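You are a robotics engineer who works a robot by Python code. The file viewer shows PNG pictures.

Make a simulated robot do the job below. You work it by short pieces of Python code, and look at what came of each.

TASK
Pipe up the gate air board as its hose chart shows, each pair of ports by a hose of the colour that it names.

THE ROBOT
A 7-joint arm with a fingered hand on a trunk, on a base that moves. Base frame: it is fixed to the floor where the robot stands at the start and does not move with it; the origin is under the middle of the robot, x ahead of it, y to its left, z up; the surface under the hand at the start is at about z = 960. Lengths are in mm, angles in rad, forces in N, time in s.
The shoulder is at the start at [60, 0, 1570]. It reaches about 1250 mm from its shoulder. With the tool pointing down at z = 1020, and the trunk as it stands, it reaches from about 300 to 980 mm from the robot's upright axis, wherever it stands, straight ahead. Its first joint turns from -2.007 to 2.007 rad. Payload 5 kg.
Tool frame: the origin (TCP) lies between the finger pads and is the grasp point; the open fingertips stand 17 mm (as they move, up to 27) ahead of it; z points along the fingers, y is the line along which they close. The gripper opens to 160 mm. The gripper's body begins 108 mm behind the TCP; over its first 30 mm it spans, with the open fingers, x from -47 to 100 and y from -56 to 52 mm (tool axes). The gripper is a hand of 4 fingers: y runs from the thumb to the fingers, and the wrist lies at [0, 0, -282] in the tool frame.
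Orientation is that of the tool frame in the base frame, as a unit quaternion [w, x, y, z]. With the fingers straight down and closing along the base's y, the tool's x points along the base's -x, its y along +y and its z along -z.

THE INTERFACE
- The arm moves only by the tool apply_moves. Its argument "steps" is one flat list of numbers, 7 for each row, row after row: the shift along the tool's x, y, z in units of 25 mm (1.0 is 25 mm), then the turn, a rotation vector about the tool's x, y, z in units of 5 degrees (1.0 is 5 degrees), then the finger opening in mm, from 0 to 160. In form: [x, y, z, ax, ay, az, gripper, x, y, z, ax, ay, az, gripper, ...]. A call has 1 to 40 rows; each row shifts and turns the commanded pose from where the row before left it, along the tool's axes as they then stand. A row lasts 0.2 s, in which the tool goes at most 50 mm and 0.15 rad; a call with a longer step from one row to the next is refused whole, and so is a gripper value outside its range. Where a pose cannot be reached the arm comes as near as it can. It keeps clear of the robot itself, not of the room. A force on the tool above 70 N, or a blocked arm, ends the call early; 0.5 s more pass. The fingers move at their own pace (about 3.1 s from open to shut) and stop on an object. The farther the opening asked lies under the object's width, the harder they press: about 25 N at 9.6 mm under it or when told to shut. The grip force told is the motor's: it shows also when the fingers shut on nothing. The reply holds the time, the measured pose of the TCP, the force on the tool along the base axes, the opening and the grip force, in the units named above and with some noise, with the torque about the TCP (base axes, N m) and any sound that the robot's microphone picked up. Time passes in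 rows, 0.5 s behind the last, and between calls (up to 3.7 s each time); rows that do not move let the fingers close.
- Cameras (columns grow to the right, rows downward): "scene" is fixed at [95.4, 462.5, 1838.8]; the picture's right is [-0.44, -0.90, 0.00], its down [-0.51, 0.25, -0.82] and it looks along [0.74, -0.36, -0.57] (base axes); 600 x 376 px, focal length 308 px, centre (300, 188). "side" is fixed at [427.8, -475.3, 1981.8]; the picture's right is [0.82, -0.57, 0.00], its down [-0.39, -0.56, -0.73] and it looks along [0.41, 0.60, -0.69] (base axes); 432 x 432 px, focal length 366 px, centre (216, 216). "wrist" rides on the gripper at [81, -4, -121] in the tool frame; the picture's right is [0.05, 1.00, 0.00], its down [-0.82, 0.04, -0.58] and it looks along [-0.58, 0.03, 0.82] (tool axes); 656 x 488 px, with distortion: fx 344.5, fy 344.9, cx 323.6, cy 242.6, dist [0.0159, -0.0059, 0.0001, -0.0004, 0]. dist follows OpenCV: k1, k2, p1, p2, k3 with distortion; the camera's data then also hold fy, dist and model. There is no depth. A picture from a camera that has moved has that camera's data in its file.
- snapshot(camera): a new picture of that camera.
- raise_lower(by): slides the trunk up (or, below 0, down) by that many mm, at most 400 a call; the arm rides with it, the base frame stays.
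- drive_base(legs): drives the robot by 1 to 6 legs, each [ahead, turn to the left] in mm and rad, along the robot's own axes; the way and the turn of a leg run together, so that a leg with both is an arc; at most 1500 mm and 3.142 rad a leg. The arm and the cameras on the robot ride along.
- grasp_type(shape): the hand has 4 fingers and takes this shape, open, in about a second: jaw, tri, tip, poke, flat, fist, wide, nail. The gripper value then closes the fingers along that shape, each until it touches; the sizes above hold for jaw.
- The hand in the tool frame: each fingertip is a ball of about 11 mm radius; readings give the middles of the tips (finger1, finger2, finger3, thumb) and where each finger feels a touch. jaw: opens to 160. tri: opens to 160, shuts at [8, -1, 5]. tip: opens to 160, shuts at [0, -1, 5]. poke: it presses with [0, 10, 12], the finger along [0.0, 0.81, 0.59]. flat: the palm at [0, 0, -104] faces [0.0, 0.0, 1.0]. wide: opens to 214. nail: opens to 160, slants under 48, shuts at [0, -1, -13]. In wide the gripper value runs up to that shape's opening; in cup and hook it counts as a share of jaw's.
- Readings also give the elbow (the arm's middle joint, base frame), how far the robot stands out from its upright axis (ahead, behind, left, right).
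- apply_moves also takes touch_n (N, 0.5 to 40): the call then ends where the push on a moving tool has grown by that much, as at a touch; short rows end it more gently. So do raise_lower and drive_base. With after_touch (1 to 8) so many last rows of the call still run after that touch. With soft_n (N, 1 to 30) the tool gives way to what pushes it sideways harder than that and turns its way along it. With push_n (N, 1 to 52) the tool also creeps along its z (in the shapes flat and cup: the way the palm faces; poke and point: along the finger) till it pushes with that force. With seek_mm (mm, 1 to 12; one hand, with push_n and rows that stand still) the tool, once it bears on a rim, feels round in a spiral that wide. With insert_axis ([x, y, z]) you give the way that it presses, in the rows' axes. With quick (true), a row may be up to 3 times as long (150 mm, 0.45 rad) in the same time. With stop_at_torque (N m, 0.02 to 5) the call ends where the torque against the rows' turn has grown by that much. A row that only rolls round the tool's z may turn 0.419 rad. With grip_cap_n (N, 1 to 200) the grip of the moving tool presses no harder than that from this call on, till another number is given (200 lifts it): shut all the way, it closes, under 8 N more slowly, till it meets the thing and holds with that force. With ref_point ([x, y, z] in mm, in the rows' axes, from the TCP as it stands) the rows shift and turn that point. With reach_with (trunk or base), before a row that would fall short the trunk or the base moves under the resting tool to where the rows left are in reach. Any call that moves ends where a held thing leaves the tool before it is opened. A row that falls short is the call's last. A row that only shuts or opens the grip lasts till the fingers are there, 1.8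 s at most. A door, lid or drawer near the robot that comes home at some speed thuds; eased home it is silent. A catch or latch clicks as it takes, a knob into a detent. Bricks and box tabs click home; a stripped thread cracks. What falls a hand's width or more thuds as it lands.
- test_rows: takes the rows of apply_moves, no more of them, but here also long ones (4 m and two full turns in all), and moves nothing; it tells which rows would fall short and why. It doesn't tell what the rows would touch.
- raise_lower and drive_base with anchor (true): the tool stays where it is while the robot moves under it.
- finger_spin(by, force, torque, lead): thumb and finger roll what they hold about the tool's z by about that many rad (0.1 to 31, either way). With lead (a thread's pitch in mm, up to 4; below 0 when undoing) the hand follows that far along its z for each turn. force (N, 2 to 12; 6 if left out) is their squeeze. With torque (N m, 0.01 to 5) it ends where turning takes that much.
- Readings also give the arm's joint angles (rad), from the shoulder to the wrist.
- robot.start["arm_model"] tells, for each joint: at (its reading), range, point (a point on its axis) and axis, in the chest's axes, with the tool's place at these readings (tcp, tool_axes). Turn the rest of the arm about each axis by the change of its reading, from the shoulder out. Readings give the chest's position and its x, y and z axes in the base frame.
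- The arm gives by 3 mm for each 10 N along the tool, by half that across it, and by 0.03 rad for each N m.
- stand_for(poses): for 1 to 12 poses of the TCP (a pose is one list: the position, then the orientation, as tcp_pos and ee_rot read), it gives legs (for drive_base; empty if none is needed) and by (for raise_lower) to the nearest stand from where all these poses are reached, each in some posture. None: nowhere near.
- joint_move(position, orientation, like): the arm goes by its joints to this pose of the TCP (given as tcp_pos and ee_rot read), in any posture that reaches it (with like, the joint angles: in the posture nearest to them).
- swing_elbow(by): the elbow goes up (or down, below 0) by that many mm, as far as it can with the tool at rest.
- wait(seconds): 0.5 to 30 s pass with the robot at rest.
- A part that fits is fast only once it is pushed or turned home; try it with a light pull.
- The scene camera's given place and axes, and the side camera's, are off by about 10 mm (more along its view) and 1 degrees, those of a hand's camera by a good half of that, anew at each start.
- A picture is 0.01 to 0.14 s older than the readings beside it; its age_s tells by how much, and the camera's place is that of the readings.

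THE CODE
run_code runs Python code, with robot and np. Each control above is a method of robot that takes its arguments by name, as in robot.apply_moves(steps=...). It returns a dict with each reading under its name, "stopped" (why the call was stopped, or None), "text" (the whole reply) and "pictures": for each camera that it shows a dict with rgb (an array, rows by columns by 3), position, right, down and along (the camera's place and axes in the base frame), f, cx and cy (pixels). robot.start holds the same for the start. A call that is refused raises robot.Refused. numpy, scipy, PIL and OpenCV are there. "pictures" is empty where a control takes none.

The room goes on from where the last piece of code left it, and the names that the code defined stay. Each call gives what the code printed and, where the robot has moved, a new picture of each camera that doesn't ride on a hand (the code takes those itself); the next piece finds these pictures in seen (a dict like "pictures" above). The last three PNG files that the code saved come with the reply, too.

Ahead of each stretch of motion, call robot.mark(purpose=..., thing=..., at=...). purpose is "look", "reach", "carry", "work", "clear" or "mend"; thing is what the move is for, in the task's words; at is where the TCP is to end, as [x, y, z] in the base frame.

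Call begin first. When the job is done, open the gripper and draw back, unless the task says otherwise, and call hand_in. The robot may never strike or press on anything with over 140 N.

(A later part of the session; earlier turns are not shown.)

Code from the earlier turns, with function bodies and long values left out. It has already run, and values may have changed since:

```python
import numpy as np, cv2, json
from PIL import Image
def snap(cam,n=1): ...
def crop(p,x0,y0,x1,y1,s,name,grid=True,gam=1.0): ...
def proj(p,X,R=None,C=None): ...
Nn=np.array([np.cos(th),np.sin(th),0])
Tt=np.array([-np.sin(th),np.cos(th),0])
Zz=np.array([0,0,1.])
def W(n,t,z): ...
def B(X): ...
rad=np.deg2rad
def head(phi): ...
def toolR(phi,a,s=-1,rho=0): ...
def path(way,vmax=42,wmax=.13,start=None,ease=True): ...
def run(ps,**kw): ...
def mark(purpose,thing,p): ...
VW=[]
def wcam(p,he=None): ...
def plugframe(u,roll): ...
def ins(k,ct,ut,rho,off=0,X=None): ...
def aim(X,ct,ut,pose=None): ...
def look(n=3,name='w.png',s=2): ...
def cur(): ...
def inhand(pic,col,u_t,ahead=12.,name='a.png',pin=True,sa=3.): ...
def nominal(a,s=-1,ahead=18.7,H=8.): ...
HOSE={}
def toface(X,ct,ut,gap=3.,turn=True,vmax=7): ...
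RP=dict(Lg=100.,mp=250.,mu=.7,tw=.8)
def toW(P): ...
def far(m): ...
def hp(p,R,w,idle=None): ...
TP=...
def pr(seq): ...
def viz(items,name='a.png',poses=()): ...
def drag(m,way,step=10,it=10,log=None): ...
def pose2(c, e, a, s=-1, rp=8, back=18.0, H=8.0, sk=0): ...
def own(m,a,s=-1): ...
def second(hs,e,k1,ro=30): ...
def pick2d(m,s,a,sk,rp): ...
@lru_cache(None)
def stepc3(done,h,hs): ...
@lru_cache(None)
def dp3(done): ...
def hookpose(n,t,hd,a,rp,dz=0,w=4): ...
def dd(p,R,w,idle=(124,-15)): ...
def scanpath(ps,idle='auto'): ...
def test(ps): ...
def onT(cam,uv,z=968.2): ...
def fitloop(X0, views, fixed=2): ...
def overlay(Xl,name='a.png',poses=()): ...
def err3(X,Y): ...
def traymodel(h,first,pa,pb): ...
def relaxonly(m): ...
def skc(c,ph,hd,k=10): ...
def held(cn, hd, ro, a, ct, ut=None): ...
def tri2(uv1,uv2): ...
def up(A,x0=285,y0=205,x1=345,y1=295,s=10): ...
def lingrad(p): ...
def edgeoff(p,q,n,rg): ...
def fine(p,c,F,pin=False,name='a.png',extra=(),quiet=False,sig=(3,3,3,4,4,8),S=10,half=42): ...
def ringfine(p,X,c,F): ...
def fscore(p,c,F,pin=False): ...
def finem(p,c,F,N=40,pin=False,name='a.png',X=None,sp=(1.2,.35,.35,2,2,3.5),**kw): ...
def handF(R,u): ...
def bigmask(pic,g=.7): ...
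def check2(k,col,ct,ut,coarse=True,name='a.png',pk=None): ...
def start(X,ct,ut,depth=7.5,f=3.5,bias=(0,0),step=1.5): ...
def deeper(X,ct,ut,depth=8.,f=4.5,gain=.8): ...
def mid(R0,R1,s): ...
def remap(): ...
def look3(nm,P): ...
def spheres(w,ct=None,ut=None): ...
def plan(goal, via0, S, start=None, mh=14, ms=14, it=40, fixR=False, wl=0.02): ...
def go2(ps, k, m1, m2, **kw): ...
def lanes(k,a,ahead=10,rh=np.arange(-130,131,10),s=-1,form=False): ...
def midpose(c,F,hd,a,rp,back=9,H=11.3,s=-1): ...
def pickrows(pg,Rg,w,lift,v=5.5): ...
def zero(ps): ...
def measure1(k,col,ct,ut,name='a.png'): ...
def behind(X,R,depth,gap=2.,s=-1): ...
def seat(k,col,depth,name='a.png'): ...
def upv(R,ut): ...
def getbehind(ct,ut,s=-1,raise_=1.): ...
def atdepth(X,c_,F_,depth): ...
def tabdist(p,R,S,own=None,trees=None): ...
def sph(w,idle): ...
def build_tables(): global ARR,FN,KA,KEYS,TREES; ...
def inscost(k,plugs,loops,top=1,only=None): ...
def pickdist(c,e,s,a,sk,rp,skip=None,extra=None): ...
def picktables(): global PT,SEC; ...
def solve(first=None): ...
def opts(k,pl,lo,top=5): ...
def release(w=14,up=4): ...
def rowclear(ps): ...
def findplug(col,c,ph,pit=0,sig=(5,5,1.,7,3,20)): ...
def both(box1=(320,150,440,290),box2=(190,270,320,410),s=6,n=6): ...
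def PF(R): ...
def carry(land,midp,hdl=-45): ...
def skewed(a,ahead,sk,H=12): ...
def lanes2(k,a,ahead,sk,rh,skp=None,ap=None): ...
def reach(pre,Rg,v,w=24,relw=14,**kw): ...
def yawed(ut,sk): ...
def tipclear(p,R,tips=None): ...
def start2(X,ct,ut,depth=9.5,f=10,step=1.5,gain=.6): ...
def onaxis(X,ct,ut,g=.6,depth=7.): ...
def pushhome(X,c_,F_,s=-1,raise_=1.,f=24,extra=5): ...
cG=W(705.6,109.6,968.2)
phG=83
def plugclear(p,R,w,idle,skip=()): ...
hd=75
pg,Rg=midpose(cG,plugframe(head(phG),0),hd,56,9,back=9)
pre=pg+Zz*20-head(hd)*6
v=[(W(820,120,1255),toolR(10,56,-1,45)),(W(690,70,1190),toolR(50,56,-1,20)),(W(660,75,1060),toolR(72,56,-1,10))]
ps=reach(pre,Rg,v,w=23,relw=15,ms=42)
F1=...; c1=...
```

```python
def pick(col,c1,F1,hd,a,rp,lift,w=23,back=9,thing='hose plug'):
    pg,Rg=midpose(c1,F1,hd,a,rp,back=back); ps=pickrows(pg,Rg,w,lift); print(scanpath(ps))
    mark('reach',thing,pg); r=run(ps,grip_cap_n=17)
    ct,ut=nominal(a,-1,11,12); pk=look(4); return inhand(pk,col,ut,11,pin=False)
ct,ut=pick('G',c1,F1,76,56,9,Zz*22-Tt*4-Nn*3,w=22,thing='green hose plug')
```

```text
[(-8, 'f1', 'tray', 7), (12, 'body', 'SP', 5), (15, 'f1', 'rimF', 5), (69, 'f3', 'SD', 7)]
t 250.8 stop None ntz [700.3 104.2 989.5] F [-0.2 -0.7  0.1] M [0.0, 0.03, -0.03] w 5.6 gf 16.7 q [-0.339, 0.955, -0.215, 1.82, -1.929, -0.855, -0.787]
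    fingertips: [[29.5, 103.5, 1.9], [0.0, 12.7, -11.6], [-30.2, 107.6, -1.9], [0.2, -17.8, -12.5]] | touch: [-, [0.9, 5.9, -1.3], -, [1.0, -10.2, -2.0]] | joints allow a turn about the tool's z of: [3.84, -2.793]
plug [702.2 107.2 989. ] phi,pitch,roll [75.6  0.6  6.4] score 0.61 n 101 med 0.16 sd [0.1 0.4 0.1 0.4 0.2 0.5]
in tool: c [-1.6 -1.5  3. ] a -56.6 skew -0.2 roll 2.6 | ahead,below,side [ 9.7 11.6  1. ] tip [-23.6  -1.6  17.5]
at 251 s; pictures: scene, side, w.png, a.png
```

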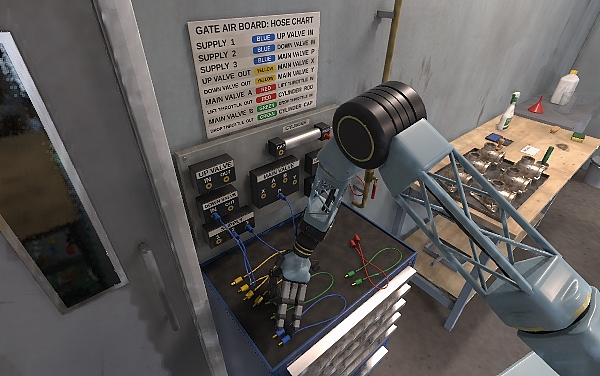

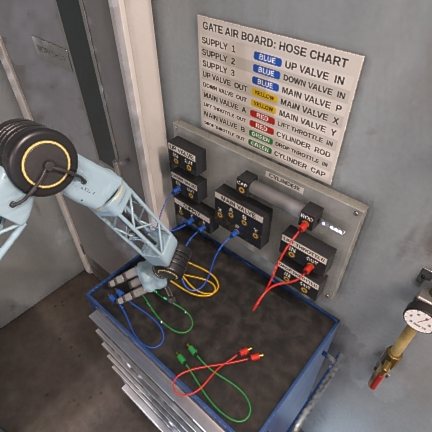

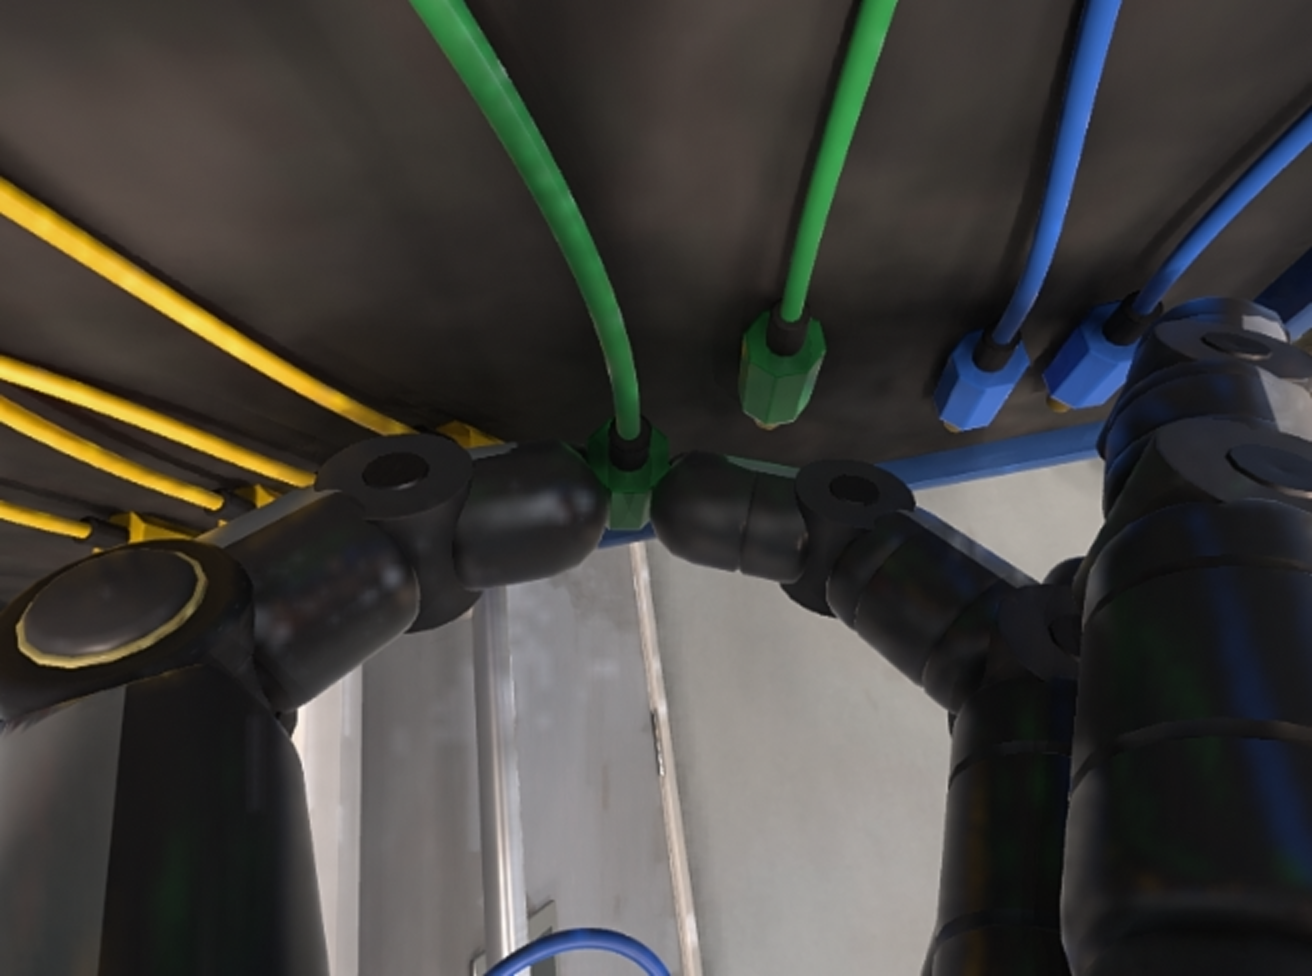

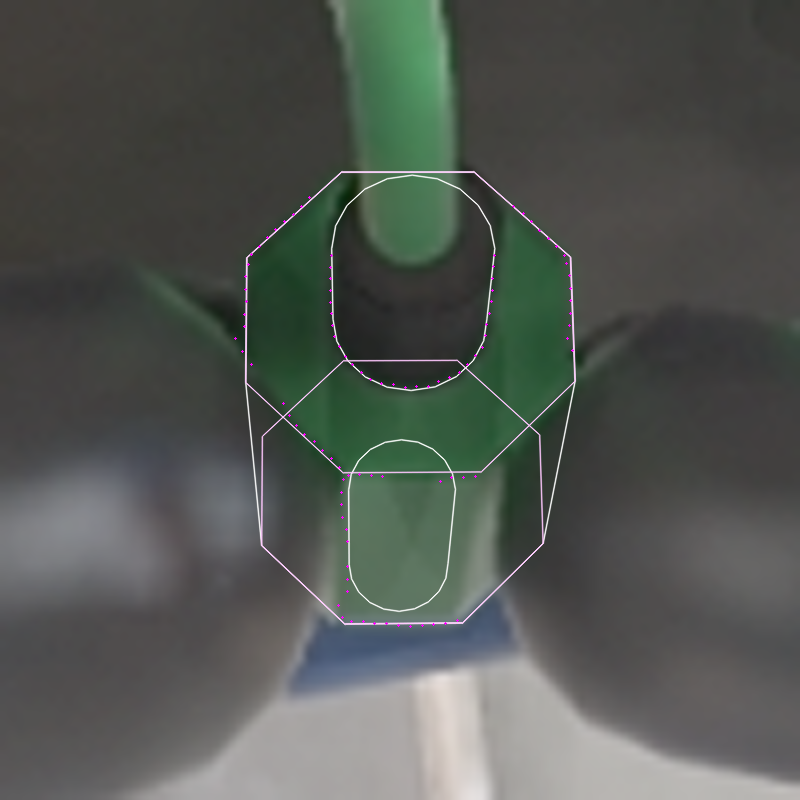

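```python
goal=ins('TI',ct,ut,-42,40)
v=[held((665,70,1060),62,5,56,ct),held((660,-110,1120),25,-10,56,ct),held((770,-265,1115),3,-35,56,ct)]
way=plan(goal,v,spheres(10,ct,ut),ms=35)
ps=zero(path([(a_,b_,0) for a_,b_ in way],vmax=36,wmax=.125)); test(ps); rowclear(ps)
print([B(x[0]+x[1]@ct).round().astype(int).tolist() for x in ps])
pk=VW[-1]; Rc,Cc=wcam(pk); p,R=pk['tcp']
def wproj(pose,Pn):
    p1,R1=pose; Pw=toW(np.array(Pn,float)); Pv=(Pw-p1)@R1@R.T+p; return proj(pk,Pv,Rc,Cc),np.linalg.norm(Pv-Cc,axis=1)
for i,x in enumerate(ps):
    u,d=wproj(x[:2],[(805,45,963),(825,-88,963)]); print(i,u.round().tolist(),d.round())
```

```text
plan cost 1806.2 -> 19.9 [[680.0, 88.0, 1019.0], [697.0, -90.0, 1065.0], [773.0, -220.0, 1074.0]]
19 rows [(15, 'f1', 'tray', 0), (27, 'body', 'LR', 18), (29, 'f1', 'rimF', 3), (30, 'body', 'SP', 0), (47, 'nails', 'DROP', 18), (70, 'body', 'SD', 2)] 
  every row is in reach
fingertips at the last pose, as now bent (base frame): [[875.0, -10.0, 1020.0], [904.0, -53.0, 1101.0], [915.0, 28.0, 1043.0], [908.0, -74.0, 1123.0]]
[30, 33, 33, 35, 33, 33, 34, 48, 60, 76, 87, 66, 44, 34, 34, 34, 33, 31, 27]
[[700, 105, 992], [696, 101, 998], [691, 97, 1005], [686, 91, 1013], [684, 74, 1020], [687, 45, 1029], [690, 12, 1037], [693, -21, 1046], [697, -54, 1054], [703, -86, 1061], [716, -116, 1065], [732, -145, 1068], [749, -174, 1070], [766, -202, 1072], [787, -226, 1077], [814, -245, 1085], [842, -262, 1093], [864, -277, 1100], [875, -284, 1103]]
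0 [[-39.0, 155.0], [1567161936298.0, 646719355544.0]] [173. 187.]
1 [[-2.0, 149.0], [56786.0, 26752.0]] [190. 206.]
2 [[39.0, 148.0], [395.0, 282.0]] [209. 228.]
3 [[80.0, 154.0], [-329.0, -130.0]] [228. 248.]
4 [[131.0, 172.0], [-192.0, -67.0]] [244. 261.]
5 [[189.0, 198.0], [-43.0, 17.0]] [260. 265.]
6 [[239.0, 222.0], [63.0, 78.0]] [278. 269.]
7 [[282.0, 242.0], [140.0, 121.0]] [297. 276.]
8 [[321.0, 261.0], [201.0, 155.0]] [316. 285.]
9 [[361.0, 281.0], [253.0, 183.0]] [333. 293.]
10 [[409.0, 304.0], [306.0, 207.0]] [341. 295.]
11 [[467.0, 334.0], [361.0, 232.0]] [345. 292.]
12 [[536.0, 372.0], [418.0, 258.0]] [348. 288.]
13 [[623.0, 421.0], [481.0, 287.0]] [350. 283.]
14 [[744.0, 474.0], [559.0, 310.0]] [350. 276.]
15 [[914.0, 513.0], [664.0, 315.0]] [348. 267.]
16 [[975.0, 486.0], [818.0, 312.0]] [348. 260.]
17 [[-2926.0, -770.0], [993.0, 302.0]] [349. 256.]
18 [[-32094.0, -8962.0], [1067.0, 289.0]] [350. 255.]
at 251 s; pictures: scene, side
```

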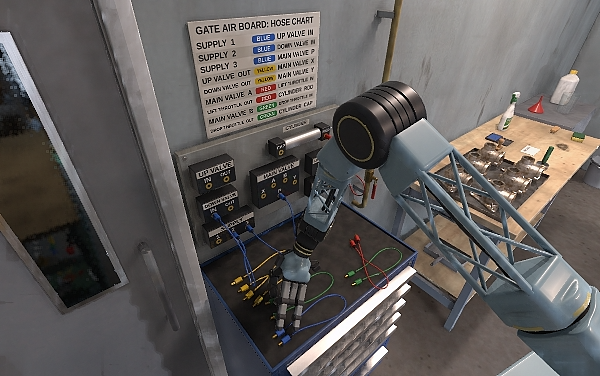

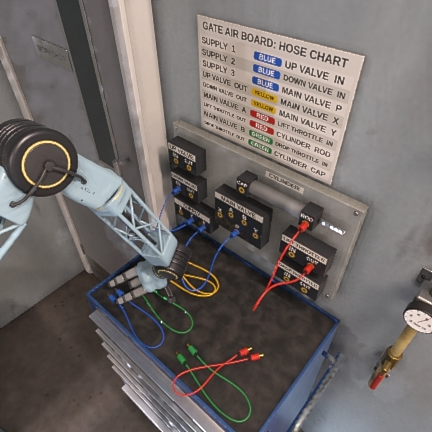

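```python
RP.update(Lg=105,mp=220)
def simcarry(hs,e,ps,other=None,m=None):
    if m is None:
        o='a' if e=='b' else 'b'; m=traymodel(hs,e,TP[hs+e],other or TP[hs+o])
    log=[]; m=drag(m,[(B(x[0]+x[1]@ct),PF(x[1])) for x in ps],step=16,it=8,log=log); return m,log
way2=[held((675,75,1060),64,5,56,ct),held((672,-90,1130),32,-8,56,ct),held((765,-235,1105),6,-32,56,ct),goal]
ps2=zero(path([(a_,b_,0) for a_,b_ in way2],vmax=36,wmax=.125)); print(scanpath(ps2)); rowclear(ps2)
fin=[(*ins('TI',ct,ut,-42,0),0)]
m1,l1=simcarry('G1','a',ps+fin); m2,l2=simcarry('G1','a',ps2+fin); print(far(m1),far(m2))
viz([(x,(255,80,80)) for x in l1[::7]+l1[-1:]]+[(x,(80,255,80)) for x in l2[::7]+l2[-1:]]+[(v,(150,150,255)) for v in HOSE.values()])
for i,x in enumerate(ps2[:12]):
    u,d=wproj(x[:2],[(805,45,963),(825,-88,963)]); print(i,u.round().tolist(),d.round())
```

```text
[(9, 'th', 'LR', 13), (23, 'th', 'SP', 1), (26, 'f1', 'tray', 0), (37, 'f1', 'rimF', 0), (47, 'nails', 'DROP', 16), (73, 'th', 'SD', 0)]
[26, 20, 36, 55, 75, 95, 117, 130, 102, 76, 51, 28, 9, 7, 17, 28, 27]
(array([671.,  42., 968.]), 108, 2) (array([673.,  45., 968.]), 109, 2)
0 [[-27.0, 145.0], [26160302.0, 10606083.0]] [182. 192.]
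1 [[25.0, 124.0], [3552.0, 1720.0]] [216. 221.]
2 [[87.0, 118.0], [-345.0, -101.0]] [253. 252.]
3 [[159.0, 131.0], [-147.0, -27.0]] [284. 275.]
4 [[224.0, 145.0], [15.0, 39.0]] [313. 296.]
5 [[279.0, 154.0], [121.0, 76.0]] [340. 316.]
6 [[331.0, 161.0], [199.0, 98.0]] [366. 336.]
7 [[383.0, 169.0], [264.0, 114.0]] [383. 348.]
8 [[442.0, 186.0], [326.0, 131.0]] [385. 344.]
9 [[509.0, 210.0], [386.0, 150.0]] [382. 335.]
10 [[590.0, 240.0], [450.0, 171.0]] [378. 324.]
11 [[694.0, 282.0], [522.0, 196.0]] [374. 312.]
at 251 s; pictures: a.png
```

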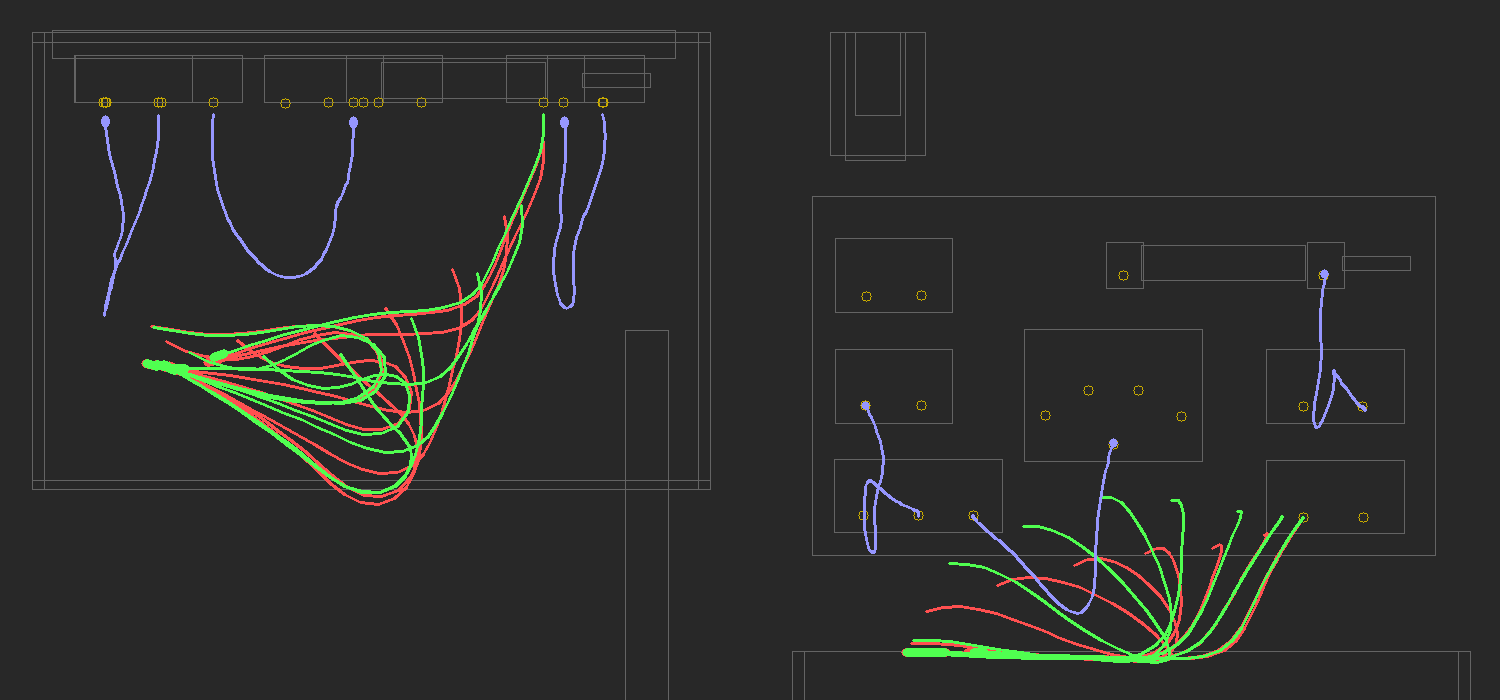

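```python
way2=[held((680,75,1075),70,5,56,ct),held((695,-75,1165),48,-8,56,ct),held((765,-200,1088),10,-34,56,ct),goal]
ps2=zero(path([(a_,b_,0) for a_,b_ in way2],vmax=36,wmax=.125)); test(ps2); rowclear(ps2)
m2,l2=simcarry('G1','a',ps2+fin); print(far(m2),min(x[:,0].min() for x in l2))
viz([(x,(80,255,80)) for x in l2[::5]+l2[-1:]]+[(v,(150,150,255)) for v in HOSE.values()])
for i,x in enumerate(ps2[:12]):
    u,d=wproj(x[:2],[(805,45,963),(825,-88,963)]); print(i,u.round().tolist(),d.round())
```

```text
20 rows [(22, 'th', 'SP', 1), (26, 'f1', 'tray', 0), (27, 'body', 'LR', 19), (39, 'f1', 'rimF', 0), (47, 'nails', 'DROP', 19), (71, 'th', 'SD', 0)] 
  every row is in reach
fingertips at the last pose, as now bent (base frame): [[874.0, -10.0, 1020.0], [904.0, -53.0, 1101.0], [915.0, 28.0, 1043.0], [908.0, -74.0, 1123.0]]
[25, 20, 30, 51, 65, 89, 108, 115, 120, 114, 98, 83, 57, 36, 32, 13, 27, 29, 31, 27]
(array([679.,  48., 968.]), 108, 2) 581.363915855494
0 [[-32.0, 137.0], [8805676478.0, 3783445918.0]] [178. 188.]
1 [[10.0, 103.0], [35507.0, 18625.0]] [206. 210.]
2 [[55.0, 79.0], [254.0, 201.0]] [238. 236.]
3 [[115.0, 79.0], [-272.0, -187.0]] [268. 259.]
4 [[178.0, 92.0], [-95.0, -108.0]] [297. 277.]
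5 [[232.0, 103.0], [38.0, -46.0]] [324. 297.]
6 [[279.0, 110.0], [129.0, -7.0]] [351. 317.]
7 [[322.0, 117.0], [199.0, 19.0]] [375. 336.]
8 [[364.0, 133.0], [254.0, 47.0]] [387. 344.]
9 [[407.0, 156.0], [301.0, 77.0]] [385. 339.]
10 [[452.0, 182.0], [344.0, 105.0]] [380. 331.]
11 [[500.0, 209.0], [386.0, 132.0]] [373. 322.]
at 251 s; pictures: scene, side, a.png
```

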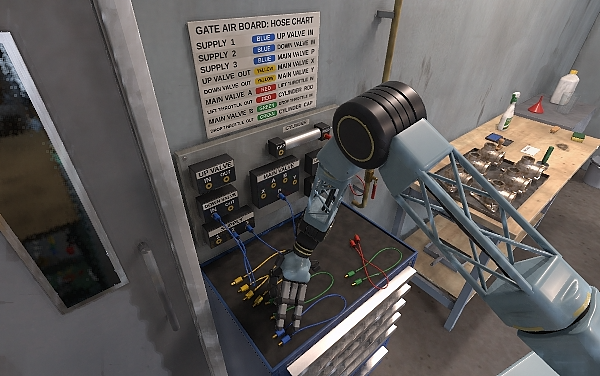

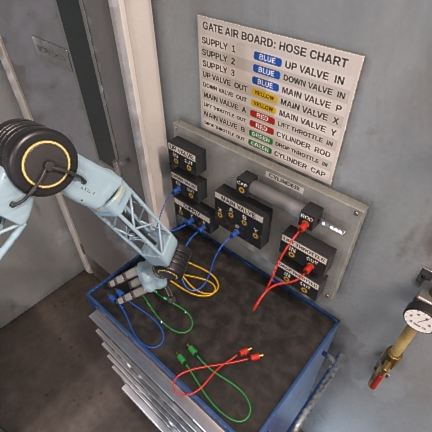

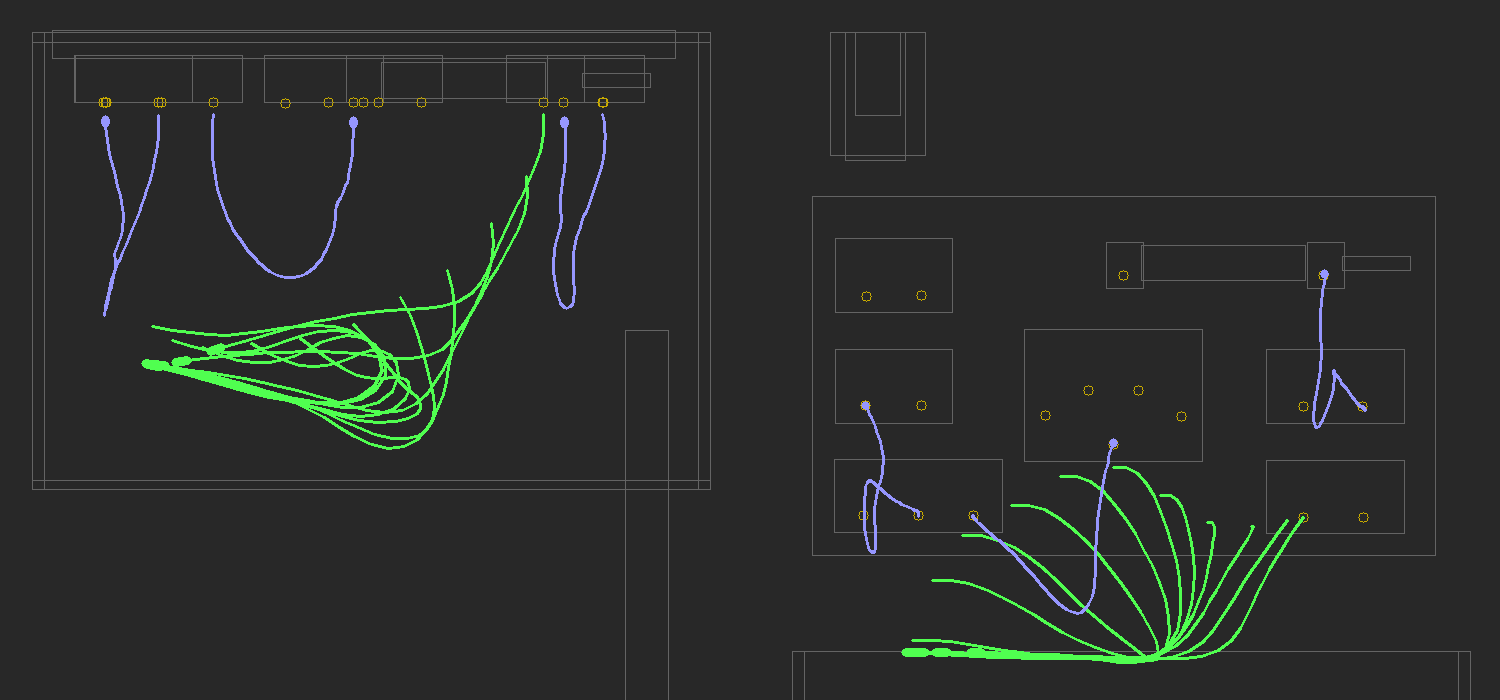

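```python
way2=[held((678,75,1075),70,5,56,ct),held((695,-75,1165),48,-8,56,ct),held((760,-210,1086),10,-34,56,ct),goal]
ps2=zero(path([(a_,b_,0) for a_,b_ in way2],vmax=36,wmax=.125)); print(scanpath(ps2))
mark('carry','green hose plug to DROP THROTTLE IN',goal[0]); r=run(ps2[:10],grip_cap_n=17)
pY=snap('wrist',6); pYpose=cur(); Image.fromarray(crop(pY,230,30,530,230,4.5,None,gam=.9)).save('c.png')
if not r['stopped']:
    r=run(ps2[10:],grip_cap_n=17); X,ct,ut=measure1('TI','G',ct,ut); Image.fromarray(crop(pY,230,30,530,230,4.5,None,gam=.9)).save('c.png')
```

```text
[(23, 'th', 'SP', 1), (25, 'th', 'LR', 16), (26, 'f1', 'tray', 0), (38, 'f1', 'rimF', 0), (47, 'nails', 'DROP', 19), (72, 'th', 'SD', 0)]
t 253.3 stop None ntz [ 705.6 -106.5 1147.8] F [ 0.1  0.6 -0.4] M [-0.01, 0.0, -0.02] w 5.6 gf 16.4 q [-0.251, 0.555, -0.349, 2.196, -1.328, -0.518, -1.14]
    fingertips: [[29.7, 102.4, 2.1], [0.0, 12.7, -11.6], [-29.6, 107.9, -1.1], [0.2, -17.8, -12.5]] | touch: [-, [0.6, 6.1, -2.2], -, [0.9, -10.1, -2.0]] | joints allow a turn about the tool's z of: [6.283, -1.92]
t 255.9 stop None ntz [ 871.7 -281.1 1103.4] F [-1.7  0.3 -0.2] M [0.01, -0.04, 0.03] w 5.5 gf 17.1 q [-0.682, 1.108, -0.853, 1.775, -0.106, -0.159, -1.492]
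    fingertips: [[29.7, 102.4, 2.1], [0.0, 12.7, -11.6], [-29.6, 107.9, -1.1], [0.2, -17.8, -12.5]] | touch: [-, [0.8, 5.8, -1.4], -, [0.2, -10.0, -1.5]] | joints allow a turn about the tool's z of: [6.283, -3.142]
plug [ 874.7 -282.2 1102.8] phi,pitch,roll [1.  1.  0.4] score 0.65 n 117 med 0.31 sd [0.4 0.1 0.1 0.2 0.2 0.5]
in tool: c [-2.2 -1.7  4.2] a -58.0 skew -0.2 roll 2.1 | ahead,below,side [10.6 12.6  0.9] tip [-24.6  -1.8  18.2]
port TI [ 927.  -284.5 1104. ] shift [-0.1 -0.9  1.1] ['TO']
ring shift [ 0.68 -0.09] n 30 med 0.06
fine plug [ 873.4 -281.9 1103.3] phi,pitch,roll [ 0.1  1.4 -0. ] n 111 med 0.28 sd [0.3 0.  0.1 0.2 0.2 0.4]
in hand: a 57.7 skew -1.1 ahead 9.4 below 11.9
pin tip - port (n,t,z) [-27.2   2.   -0. ] yaw,pitch 0.1 1.4
at 256 s; pictures: scene, side, w.png, a.png, c.png
```

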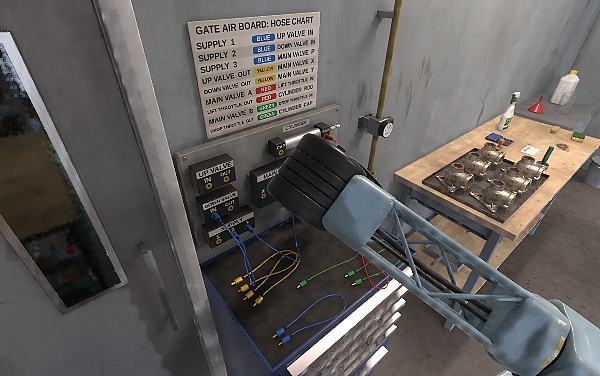

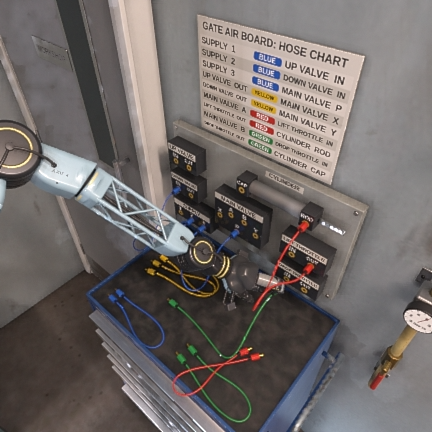

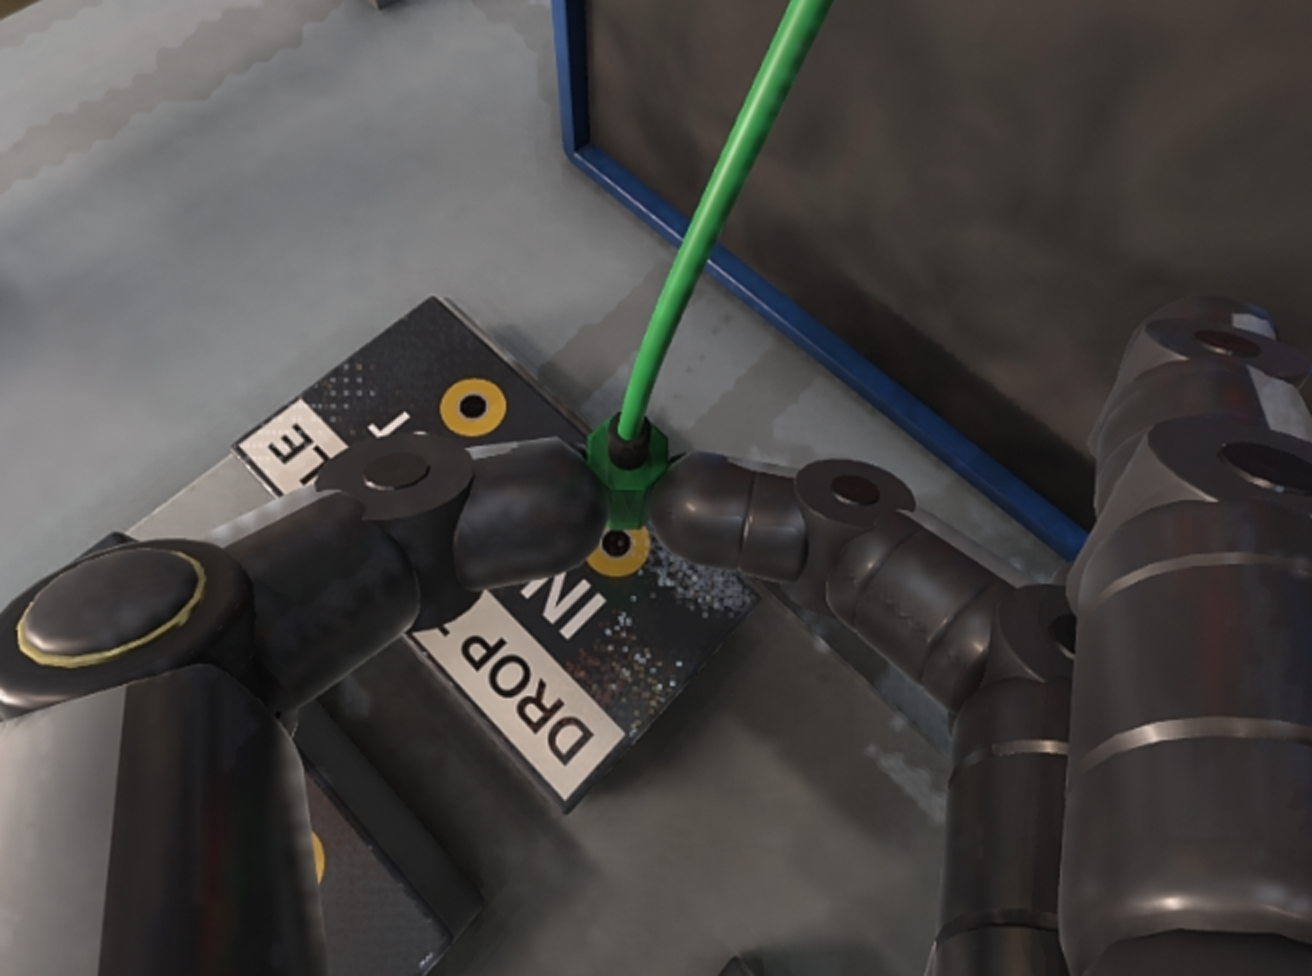

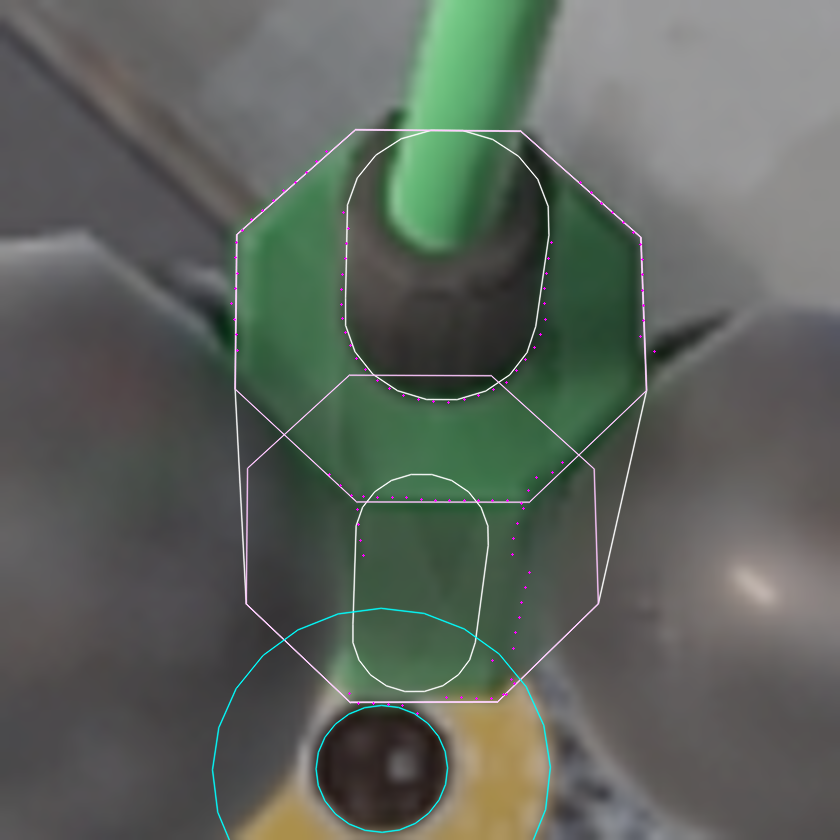

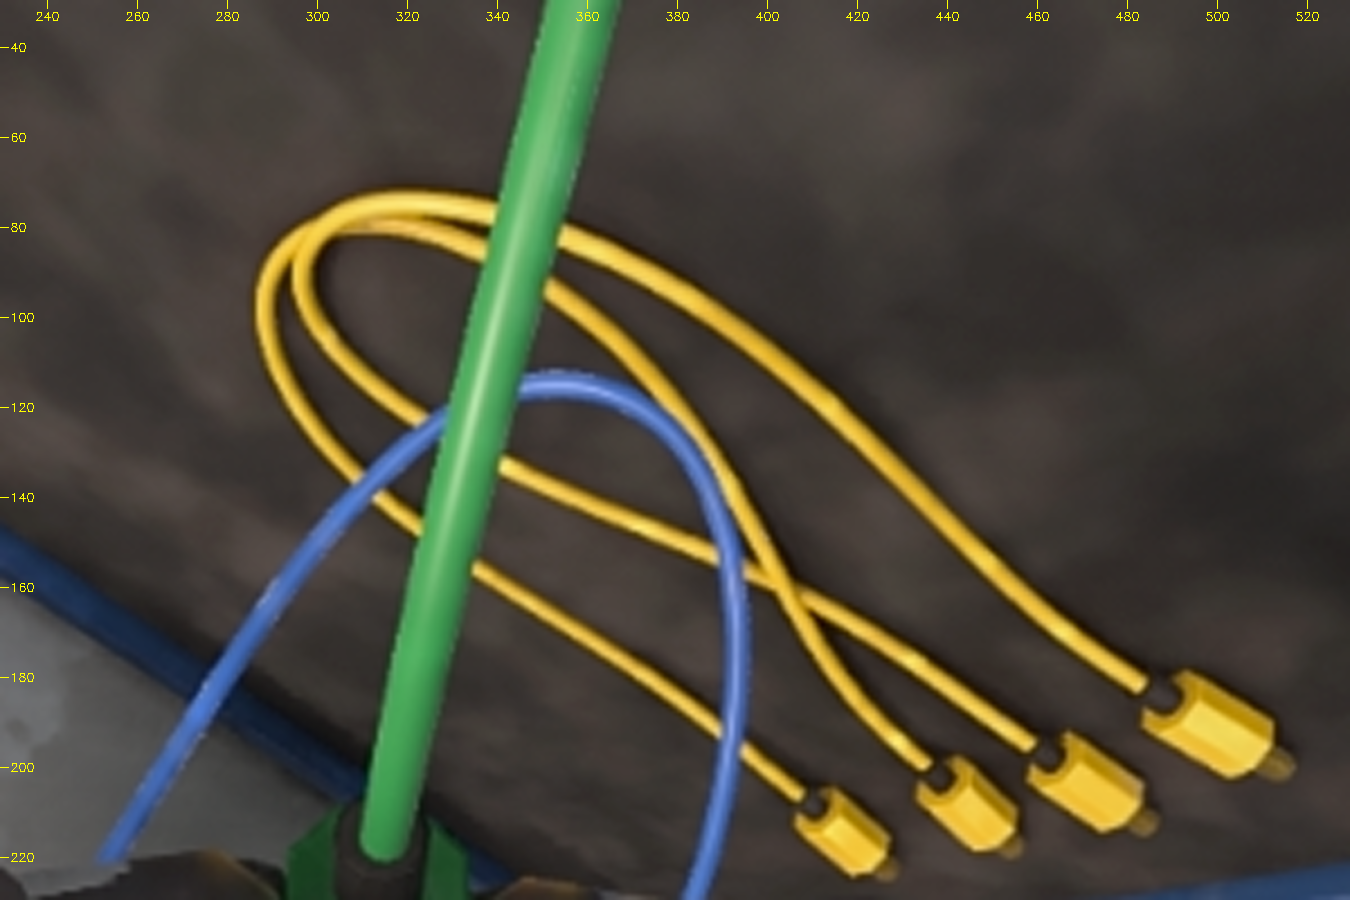

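```python
r=toface(X,ct,ut,gap=3.5)
X,ct,ut=check2('TI','G',ct,ut,coarse=False); print(dd(*cur(),10,None))
def zoom(p,x,y,h=20,s=18):
    a=p['rgb'][y-h:y+h,x-h:x+h].astype(np.float32); a=cv2.resize(a,None,fx=s,fy=s,interpolation=cv2.INTER_LANCZOS4); return np.clip((a-60)*1.4,0,255).astype(np.uint8)
Image.fromarray(np.hstack([zoom(pY,302,85),zoom(pY,404,160)])).save('c.png')
```

```text
t 257.6 stop None ntz [ 896.4 -282.7 1105. ] F [-0.8  0.6  0.1] M [-0.02, -0.04, -0.03] w 5.5 gf 17.2 q [-0.646, 1.11, -0.826, 1.695, -0.129, -0.091, -1.494]
    fingertips: [[29.7, 102.4, 2.1], [0.0, 12.7, -11.6], [-29.6, 107.9, -1.1], [0.2, -17.8, -12.5]] | touch: [-, [0.7, 6.0, -1.9], -, [1.3, -9.4, -0.3]] | joints allow a turn about the tool's z of: [6.283, -3.142]
port TI [ 927.3 -283.4 1104.6] shift [0.2 0.2 1.7] ['TO']
ring shift [ 0.08 -0.08] n 17 med 0.04
fine plug [ 898.5 -282.8 1105. ] phi,pitch,roll [2.6 1.4 1.2] n 105 med 0.22 sd [0.3 0.  0.1 0.2 0.2 0.5]
in hand: a 60.2 skew -0.1 ahead 7.9 below 11.2
pin tip - port (n,t,z) [-2.4  1.7  1. ] yaw,pitch 2.6 1.4
([(23, 'nails', 'DROP'), (32, 'th', 'plugLO')], [(32, 'th', 'LR'), (57, 'body', 'SP')])
at 258 s; pictures: scene, side, a.png, c.png
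```

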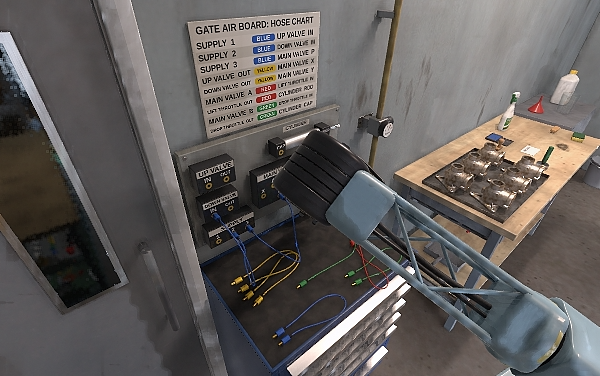

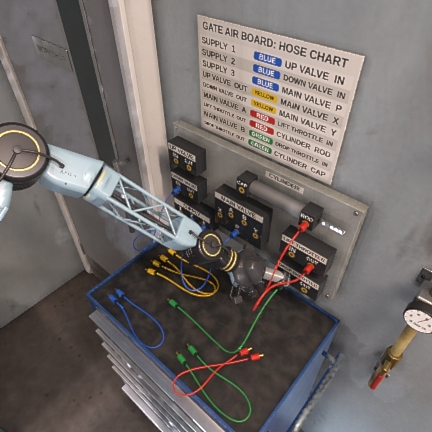

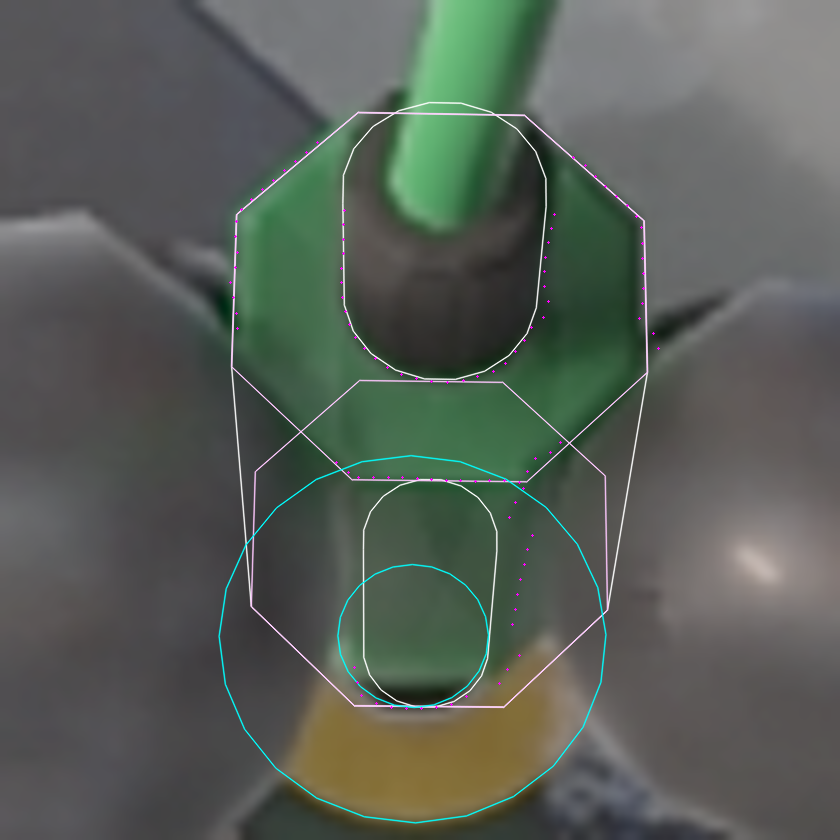

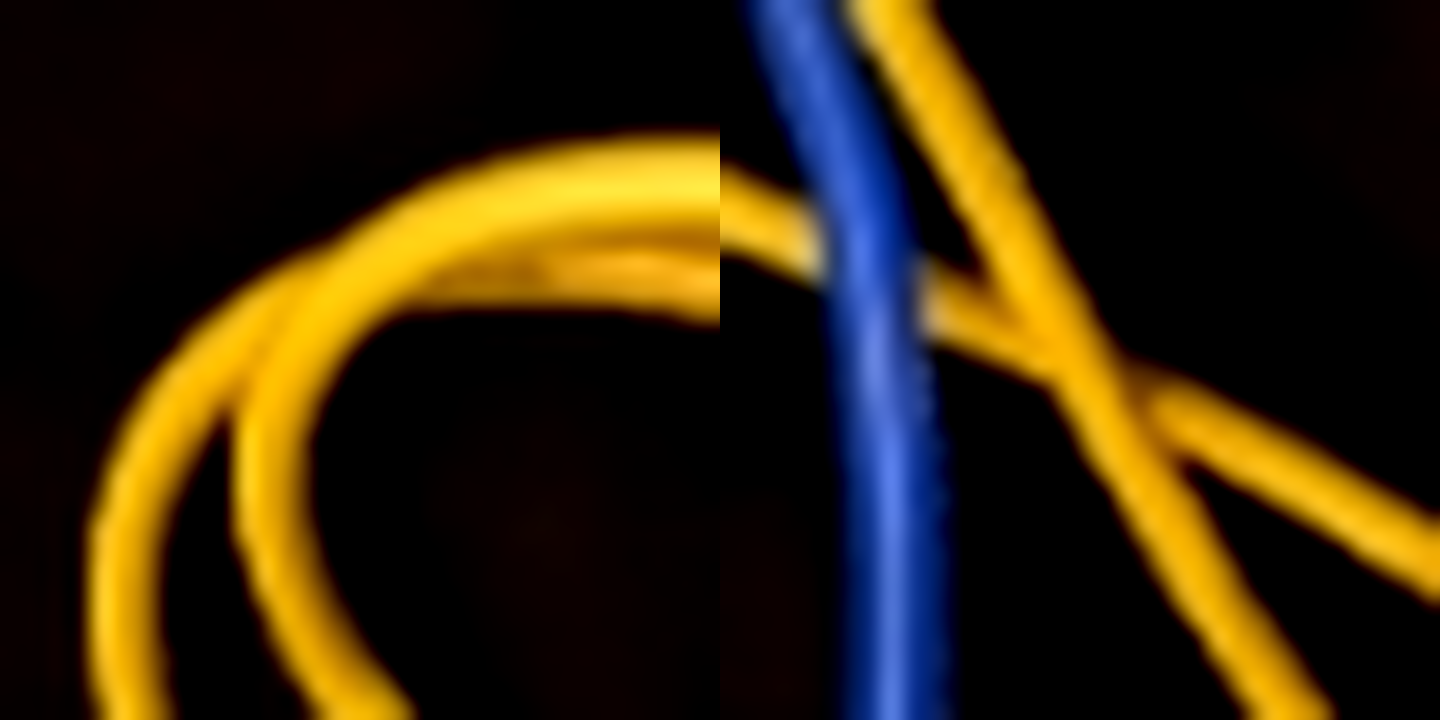

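```python
Xn=X.copy(); print(len(VW),[round(float(B(v['tcp'][0])[0])) for v in VW[-3:]])
ut0=yawed(nominal(57.5)[1],-1); ct0=np.array([-1.5,-1.7,3.2])
_,ct,ut=check2('TI','G',ct0,ut0,coarse=False,pk=VW[-2]); print(ct,ut)
X=Xn; aim(X,ct,ut)
```

```text
81 [700, 870, 897]
port TI [ 927.  -284.5 1104. ] shift [-0.1 -0.9  1.1] ['TO']
ring shift [ 0.68 -0.09] n 30 med 0.06
fine plug [ 873.5 -281.8 1103.3] phi,pitch,roll [ 0.2  1.2 -0. ] n 110 med 0.26 sd [0.3 0.  0.1 0.2 0.3 0.4]
in hand: a 57.6 skew -1.0 ahead 9.5 below 11.9
pin tip - port (n,t,z) [-1.   0.3  0.3] yaw,pitch 0.3 0.0
[-1.57517194 -1.76216182  3.04681339] [-0.84461831 -0.01698511  0.53509944]
pin tip - port (n,t,z) [-1.3 -0.2 -0.3] yaw,pitch 0.3 0.0
at 258 s; pictures: a.png
```

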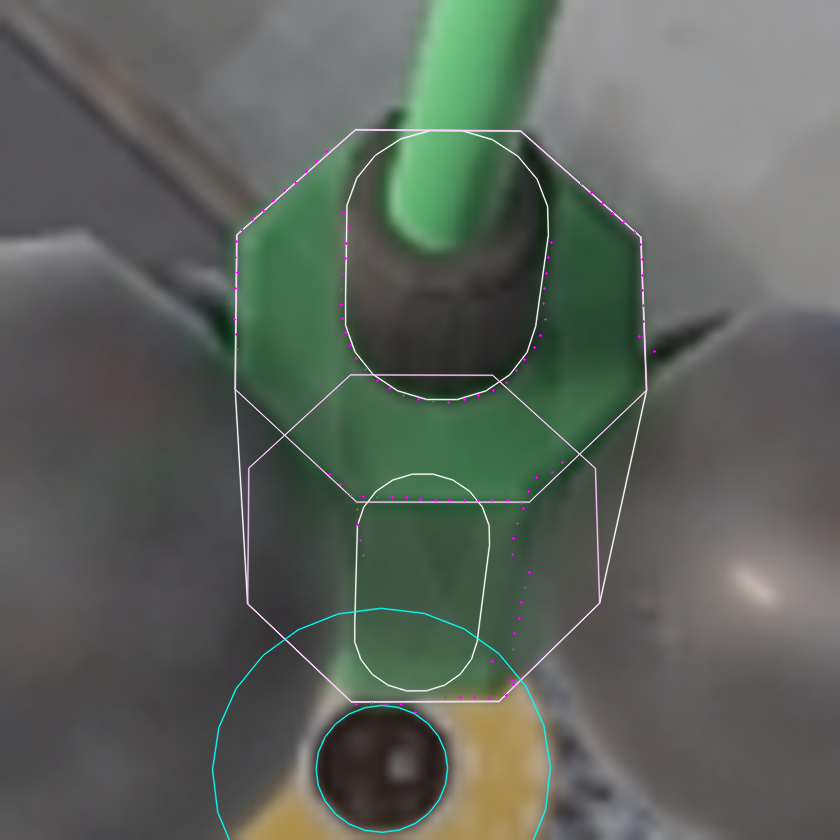

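```python
mark('work','green plug into DROP THROTTLE IN',cur()[0]+Nn*10)
start2(X,ct,ut,depth=9.5)
X2,ct2,ut2=check2('TI','G',ct,ut,coarse=False)
```

```text
t 259.5 stop None ntz [ 905.8 -282.  1103.8] F [-3.6  0.5 -0.1] M [0.01, -0.03, -0.01] w 5.5 gf 16.9 q [-0.637, 1.117, -0.82, 1.667, -0.133, -0.072, -1.492]
    fingertips: [[29.7, 102.4, 2.1], [0.0, 12.7, -11.6], [-29.6, 107.9, -1.1], [0.2, -17.8, -12.5]] | touch: [-, [0.9, 5.3, -1.4], -, [0.9, -10.1, -1.3]] | joints allow a turn about the tool's z of: [6.283, -3.142]
depth about 7.9
port TI [ 927.1 -283.9 1103.7] shift [ 0.  -0.3  0.8] ['TO']
ring shift [ 0.31 -0.15] n 13 med 0.02
fine plug [ 908.  -283.7 1103.7] phi,pitch,roll [ 0.4 -0.4  0.7] n 107 med 0.21 sd [0.3 0.  0.1 0.2 0.2 0.4]
in hand: a 57.4 skew -0.5 ahead 9.4 below 11.8
pin tip - port (n,t,z) [ 7.3  0.  -0. ] yaw,pitch 0.4 -0.4
at 260 s; pictures: scene, side, a.png
```

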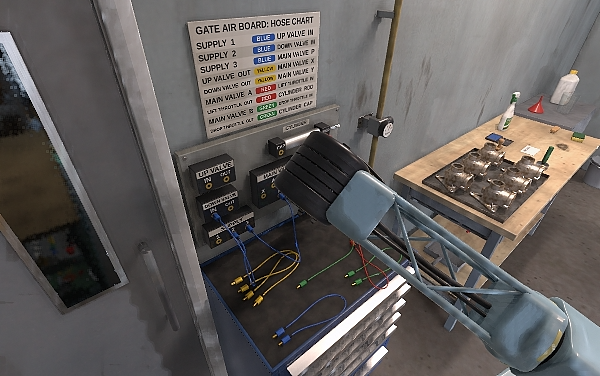

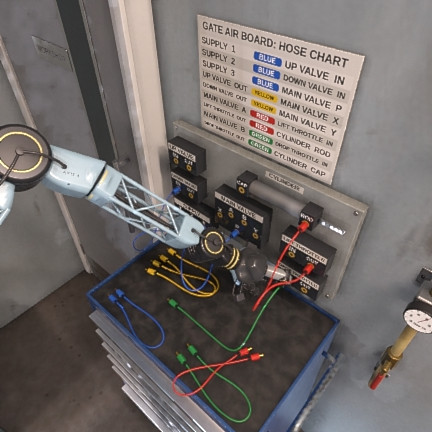

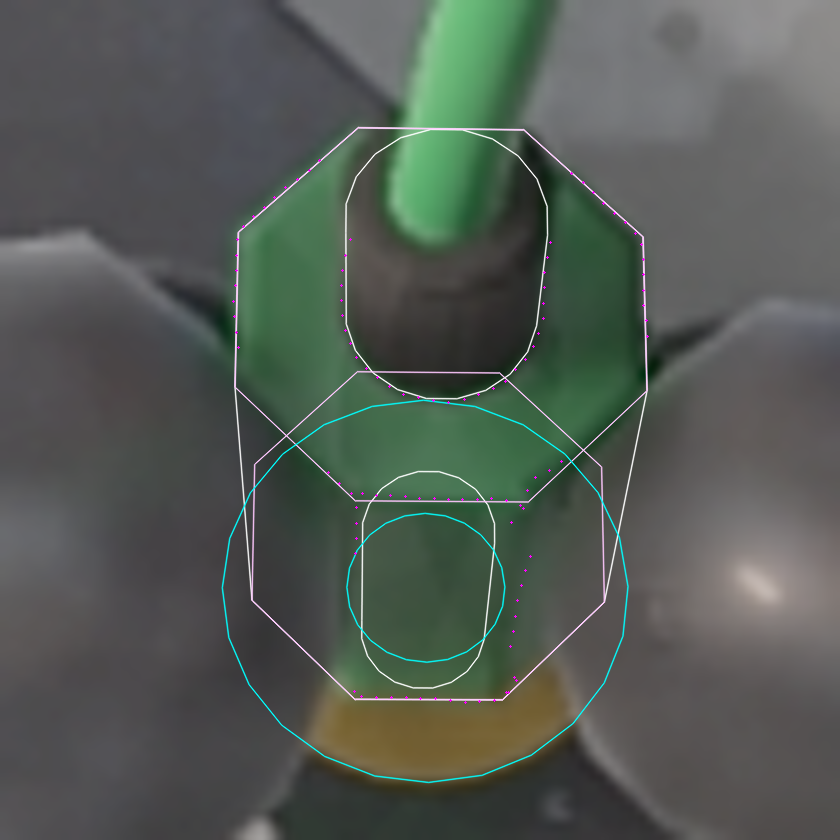

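```python
X,ct,ut=X2,ct2,ut2
ps=getbehind(ct,ut); print(scanpath(ps))
r=run(ps,grip_cap_n=17)
X,c_,F_=seat('TI','G',6.8)
```

```text
shift [-19.1  -3.8  -2.6]
[(15, 'nails', 'DROP', 0), (27, 'th', 'plugLO', 0), (29, 'th', 'LR', 2), (55, 'body', 'SP', 0)]
t 262.6 stop None ntz [ 888.  -285.5 1101.7] F [-0.5 -0.3  0.5] M [0.0, 0.01, 0.02] w 6.1 gf 0.1 q [-0.648, 1.108, -0.831, 1.717, -0.134, -0.112, -1.491]
    fingertips: [[30.6, 124.6, -14.4], [0.0, 11.7, -12.4], [-29.9, 122.7, -12.6], [0.4, -15.8, -13.6]] | joints allow a turn about the tool's z of: [6.283, -3.142]
port TI [ 927.1 -284.6 1105.4] shift [ 0.  -1.   2.5] ['TO']
fine plug [ 909.6 -284.8 1105.1] phi,pitch,roll [ 1.2 -0.1  4. ] n 46 med 0.14 sd [1.6 0.1 0.4 0.3 0.4 0.9]
tip-port [ 8.9  0.4 -0.4] back face in tool [-10.2  -1.    4.4] pinch y -0.7
at 263 s; pictures: scene, side, w.png, a.png
```

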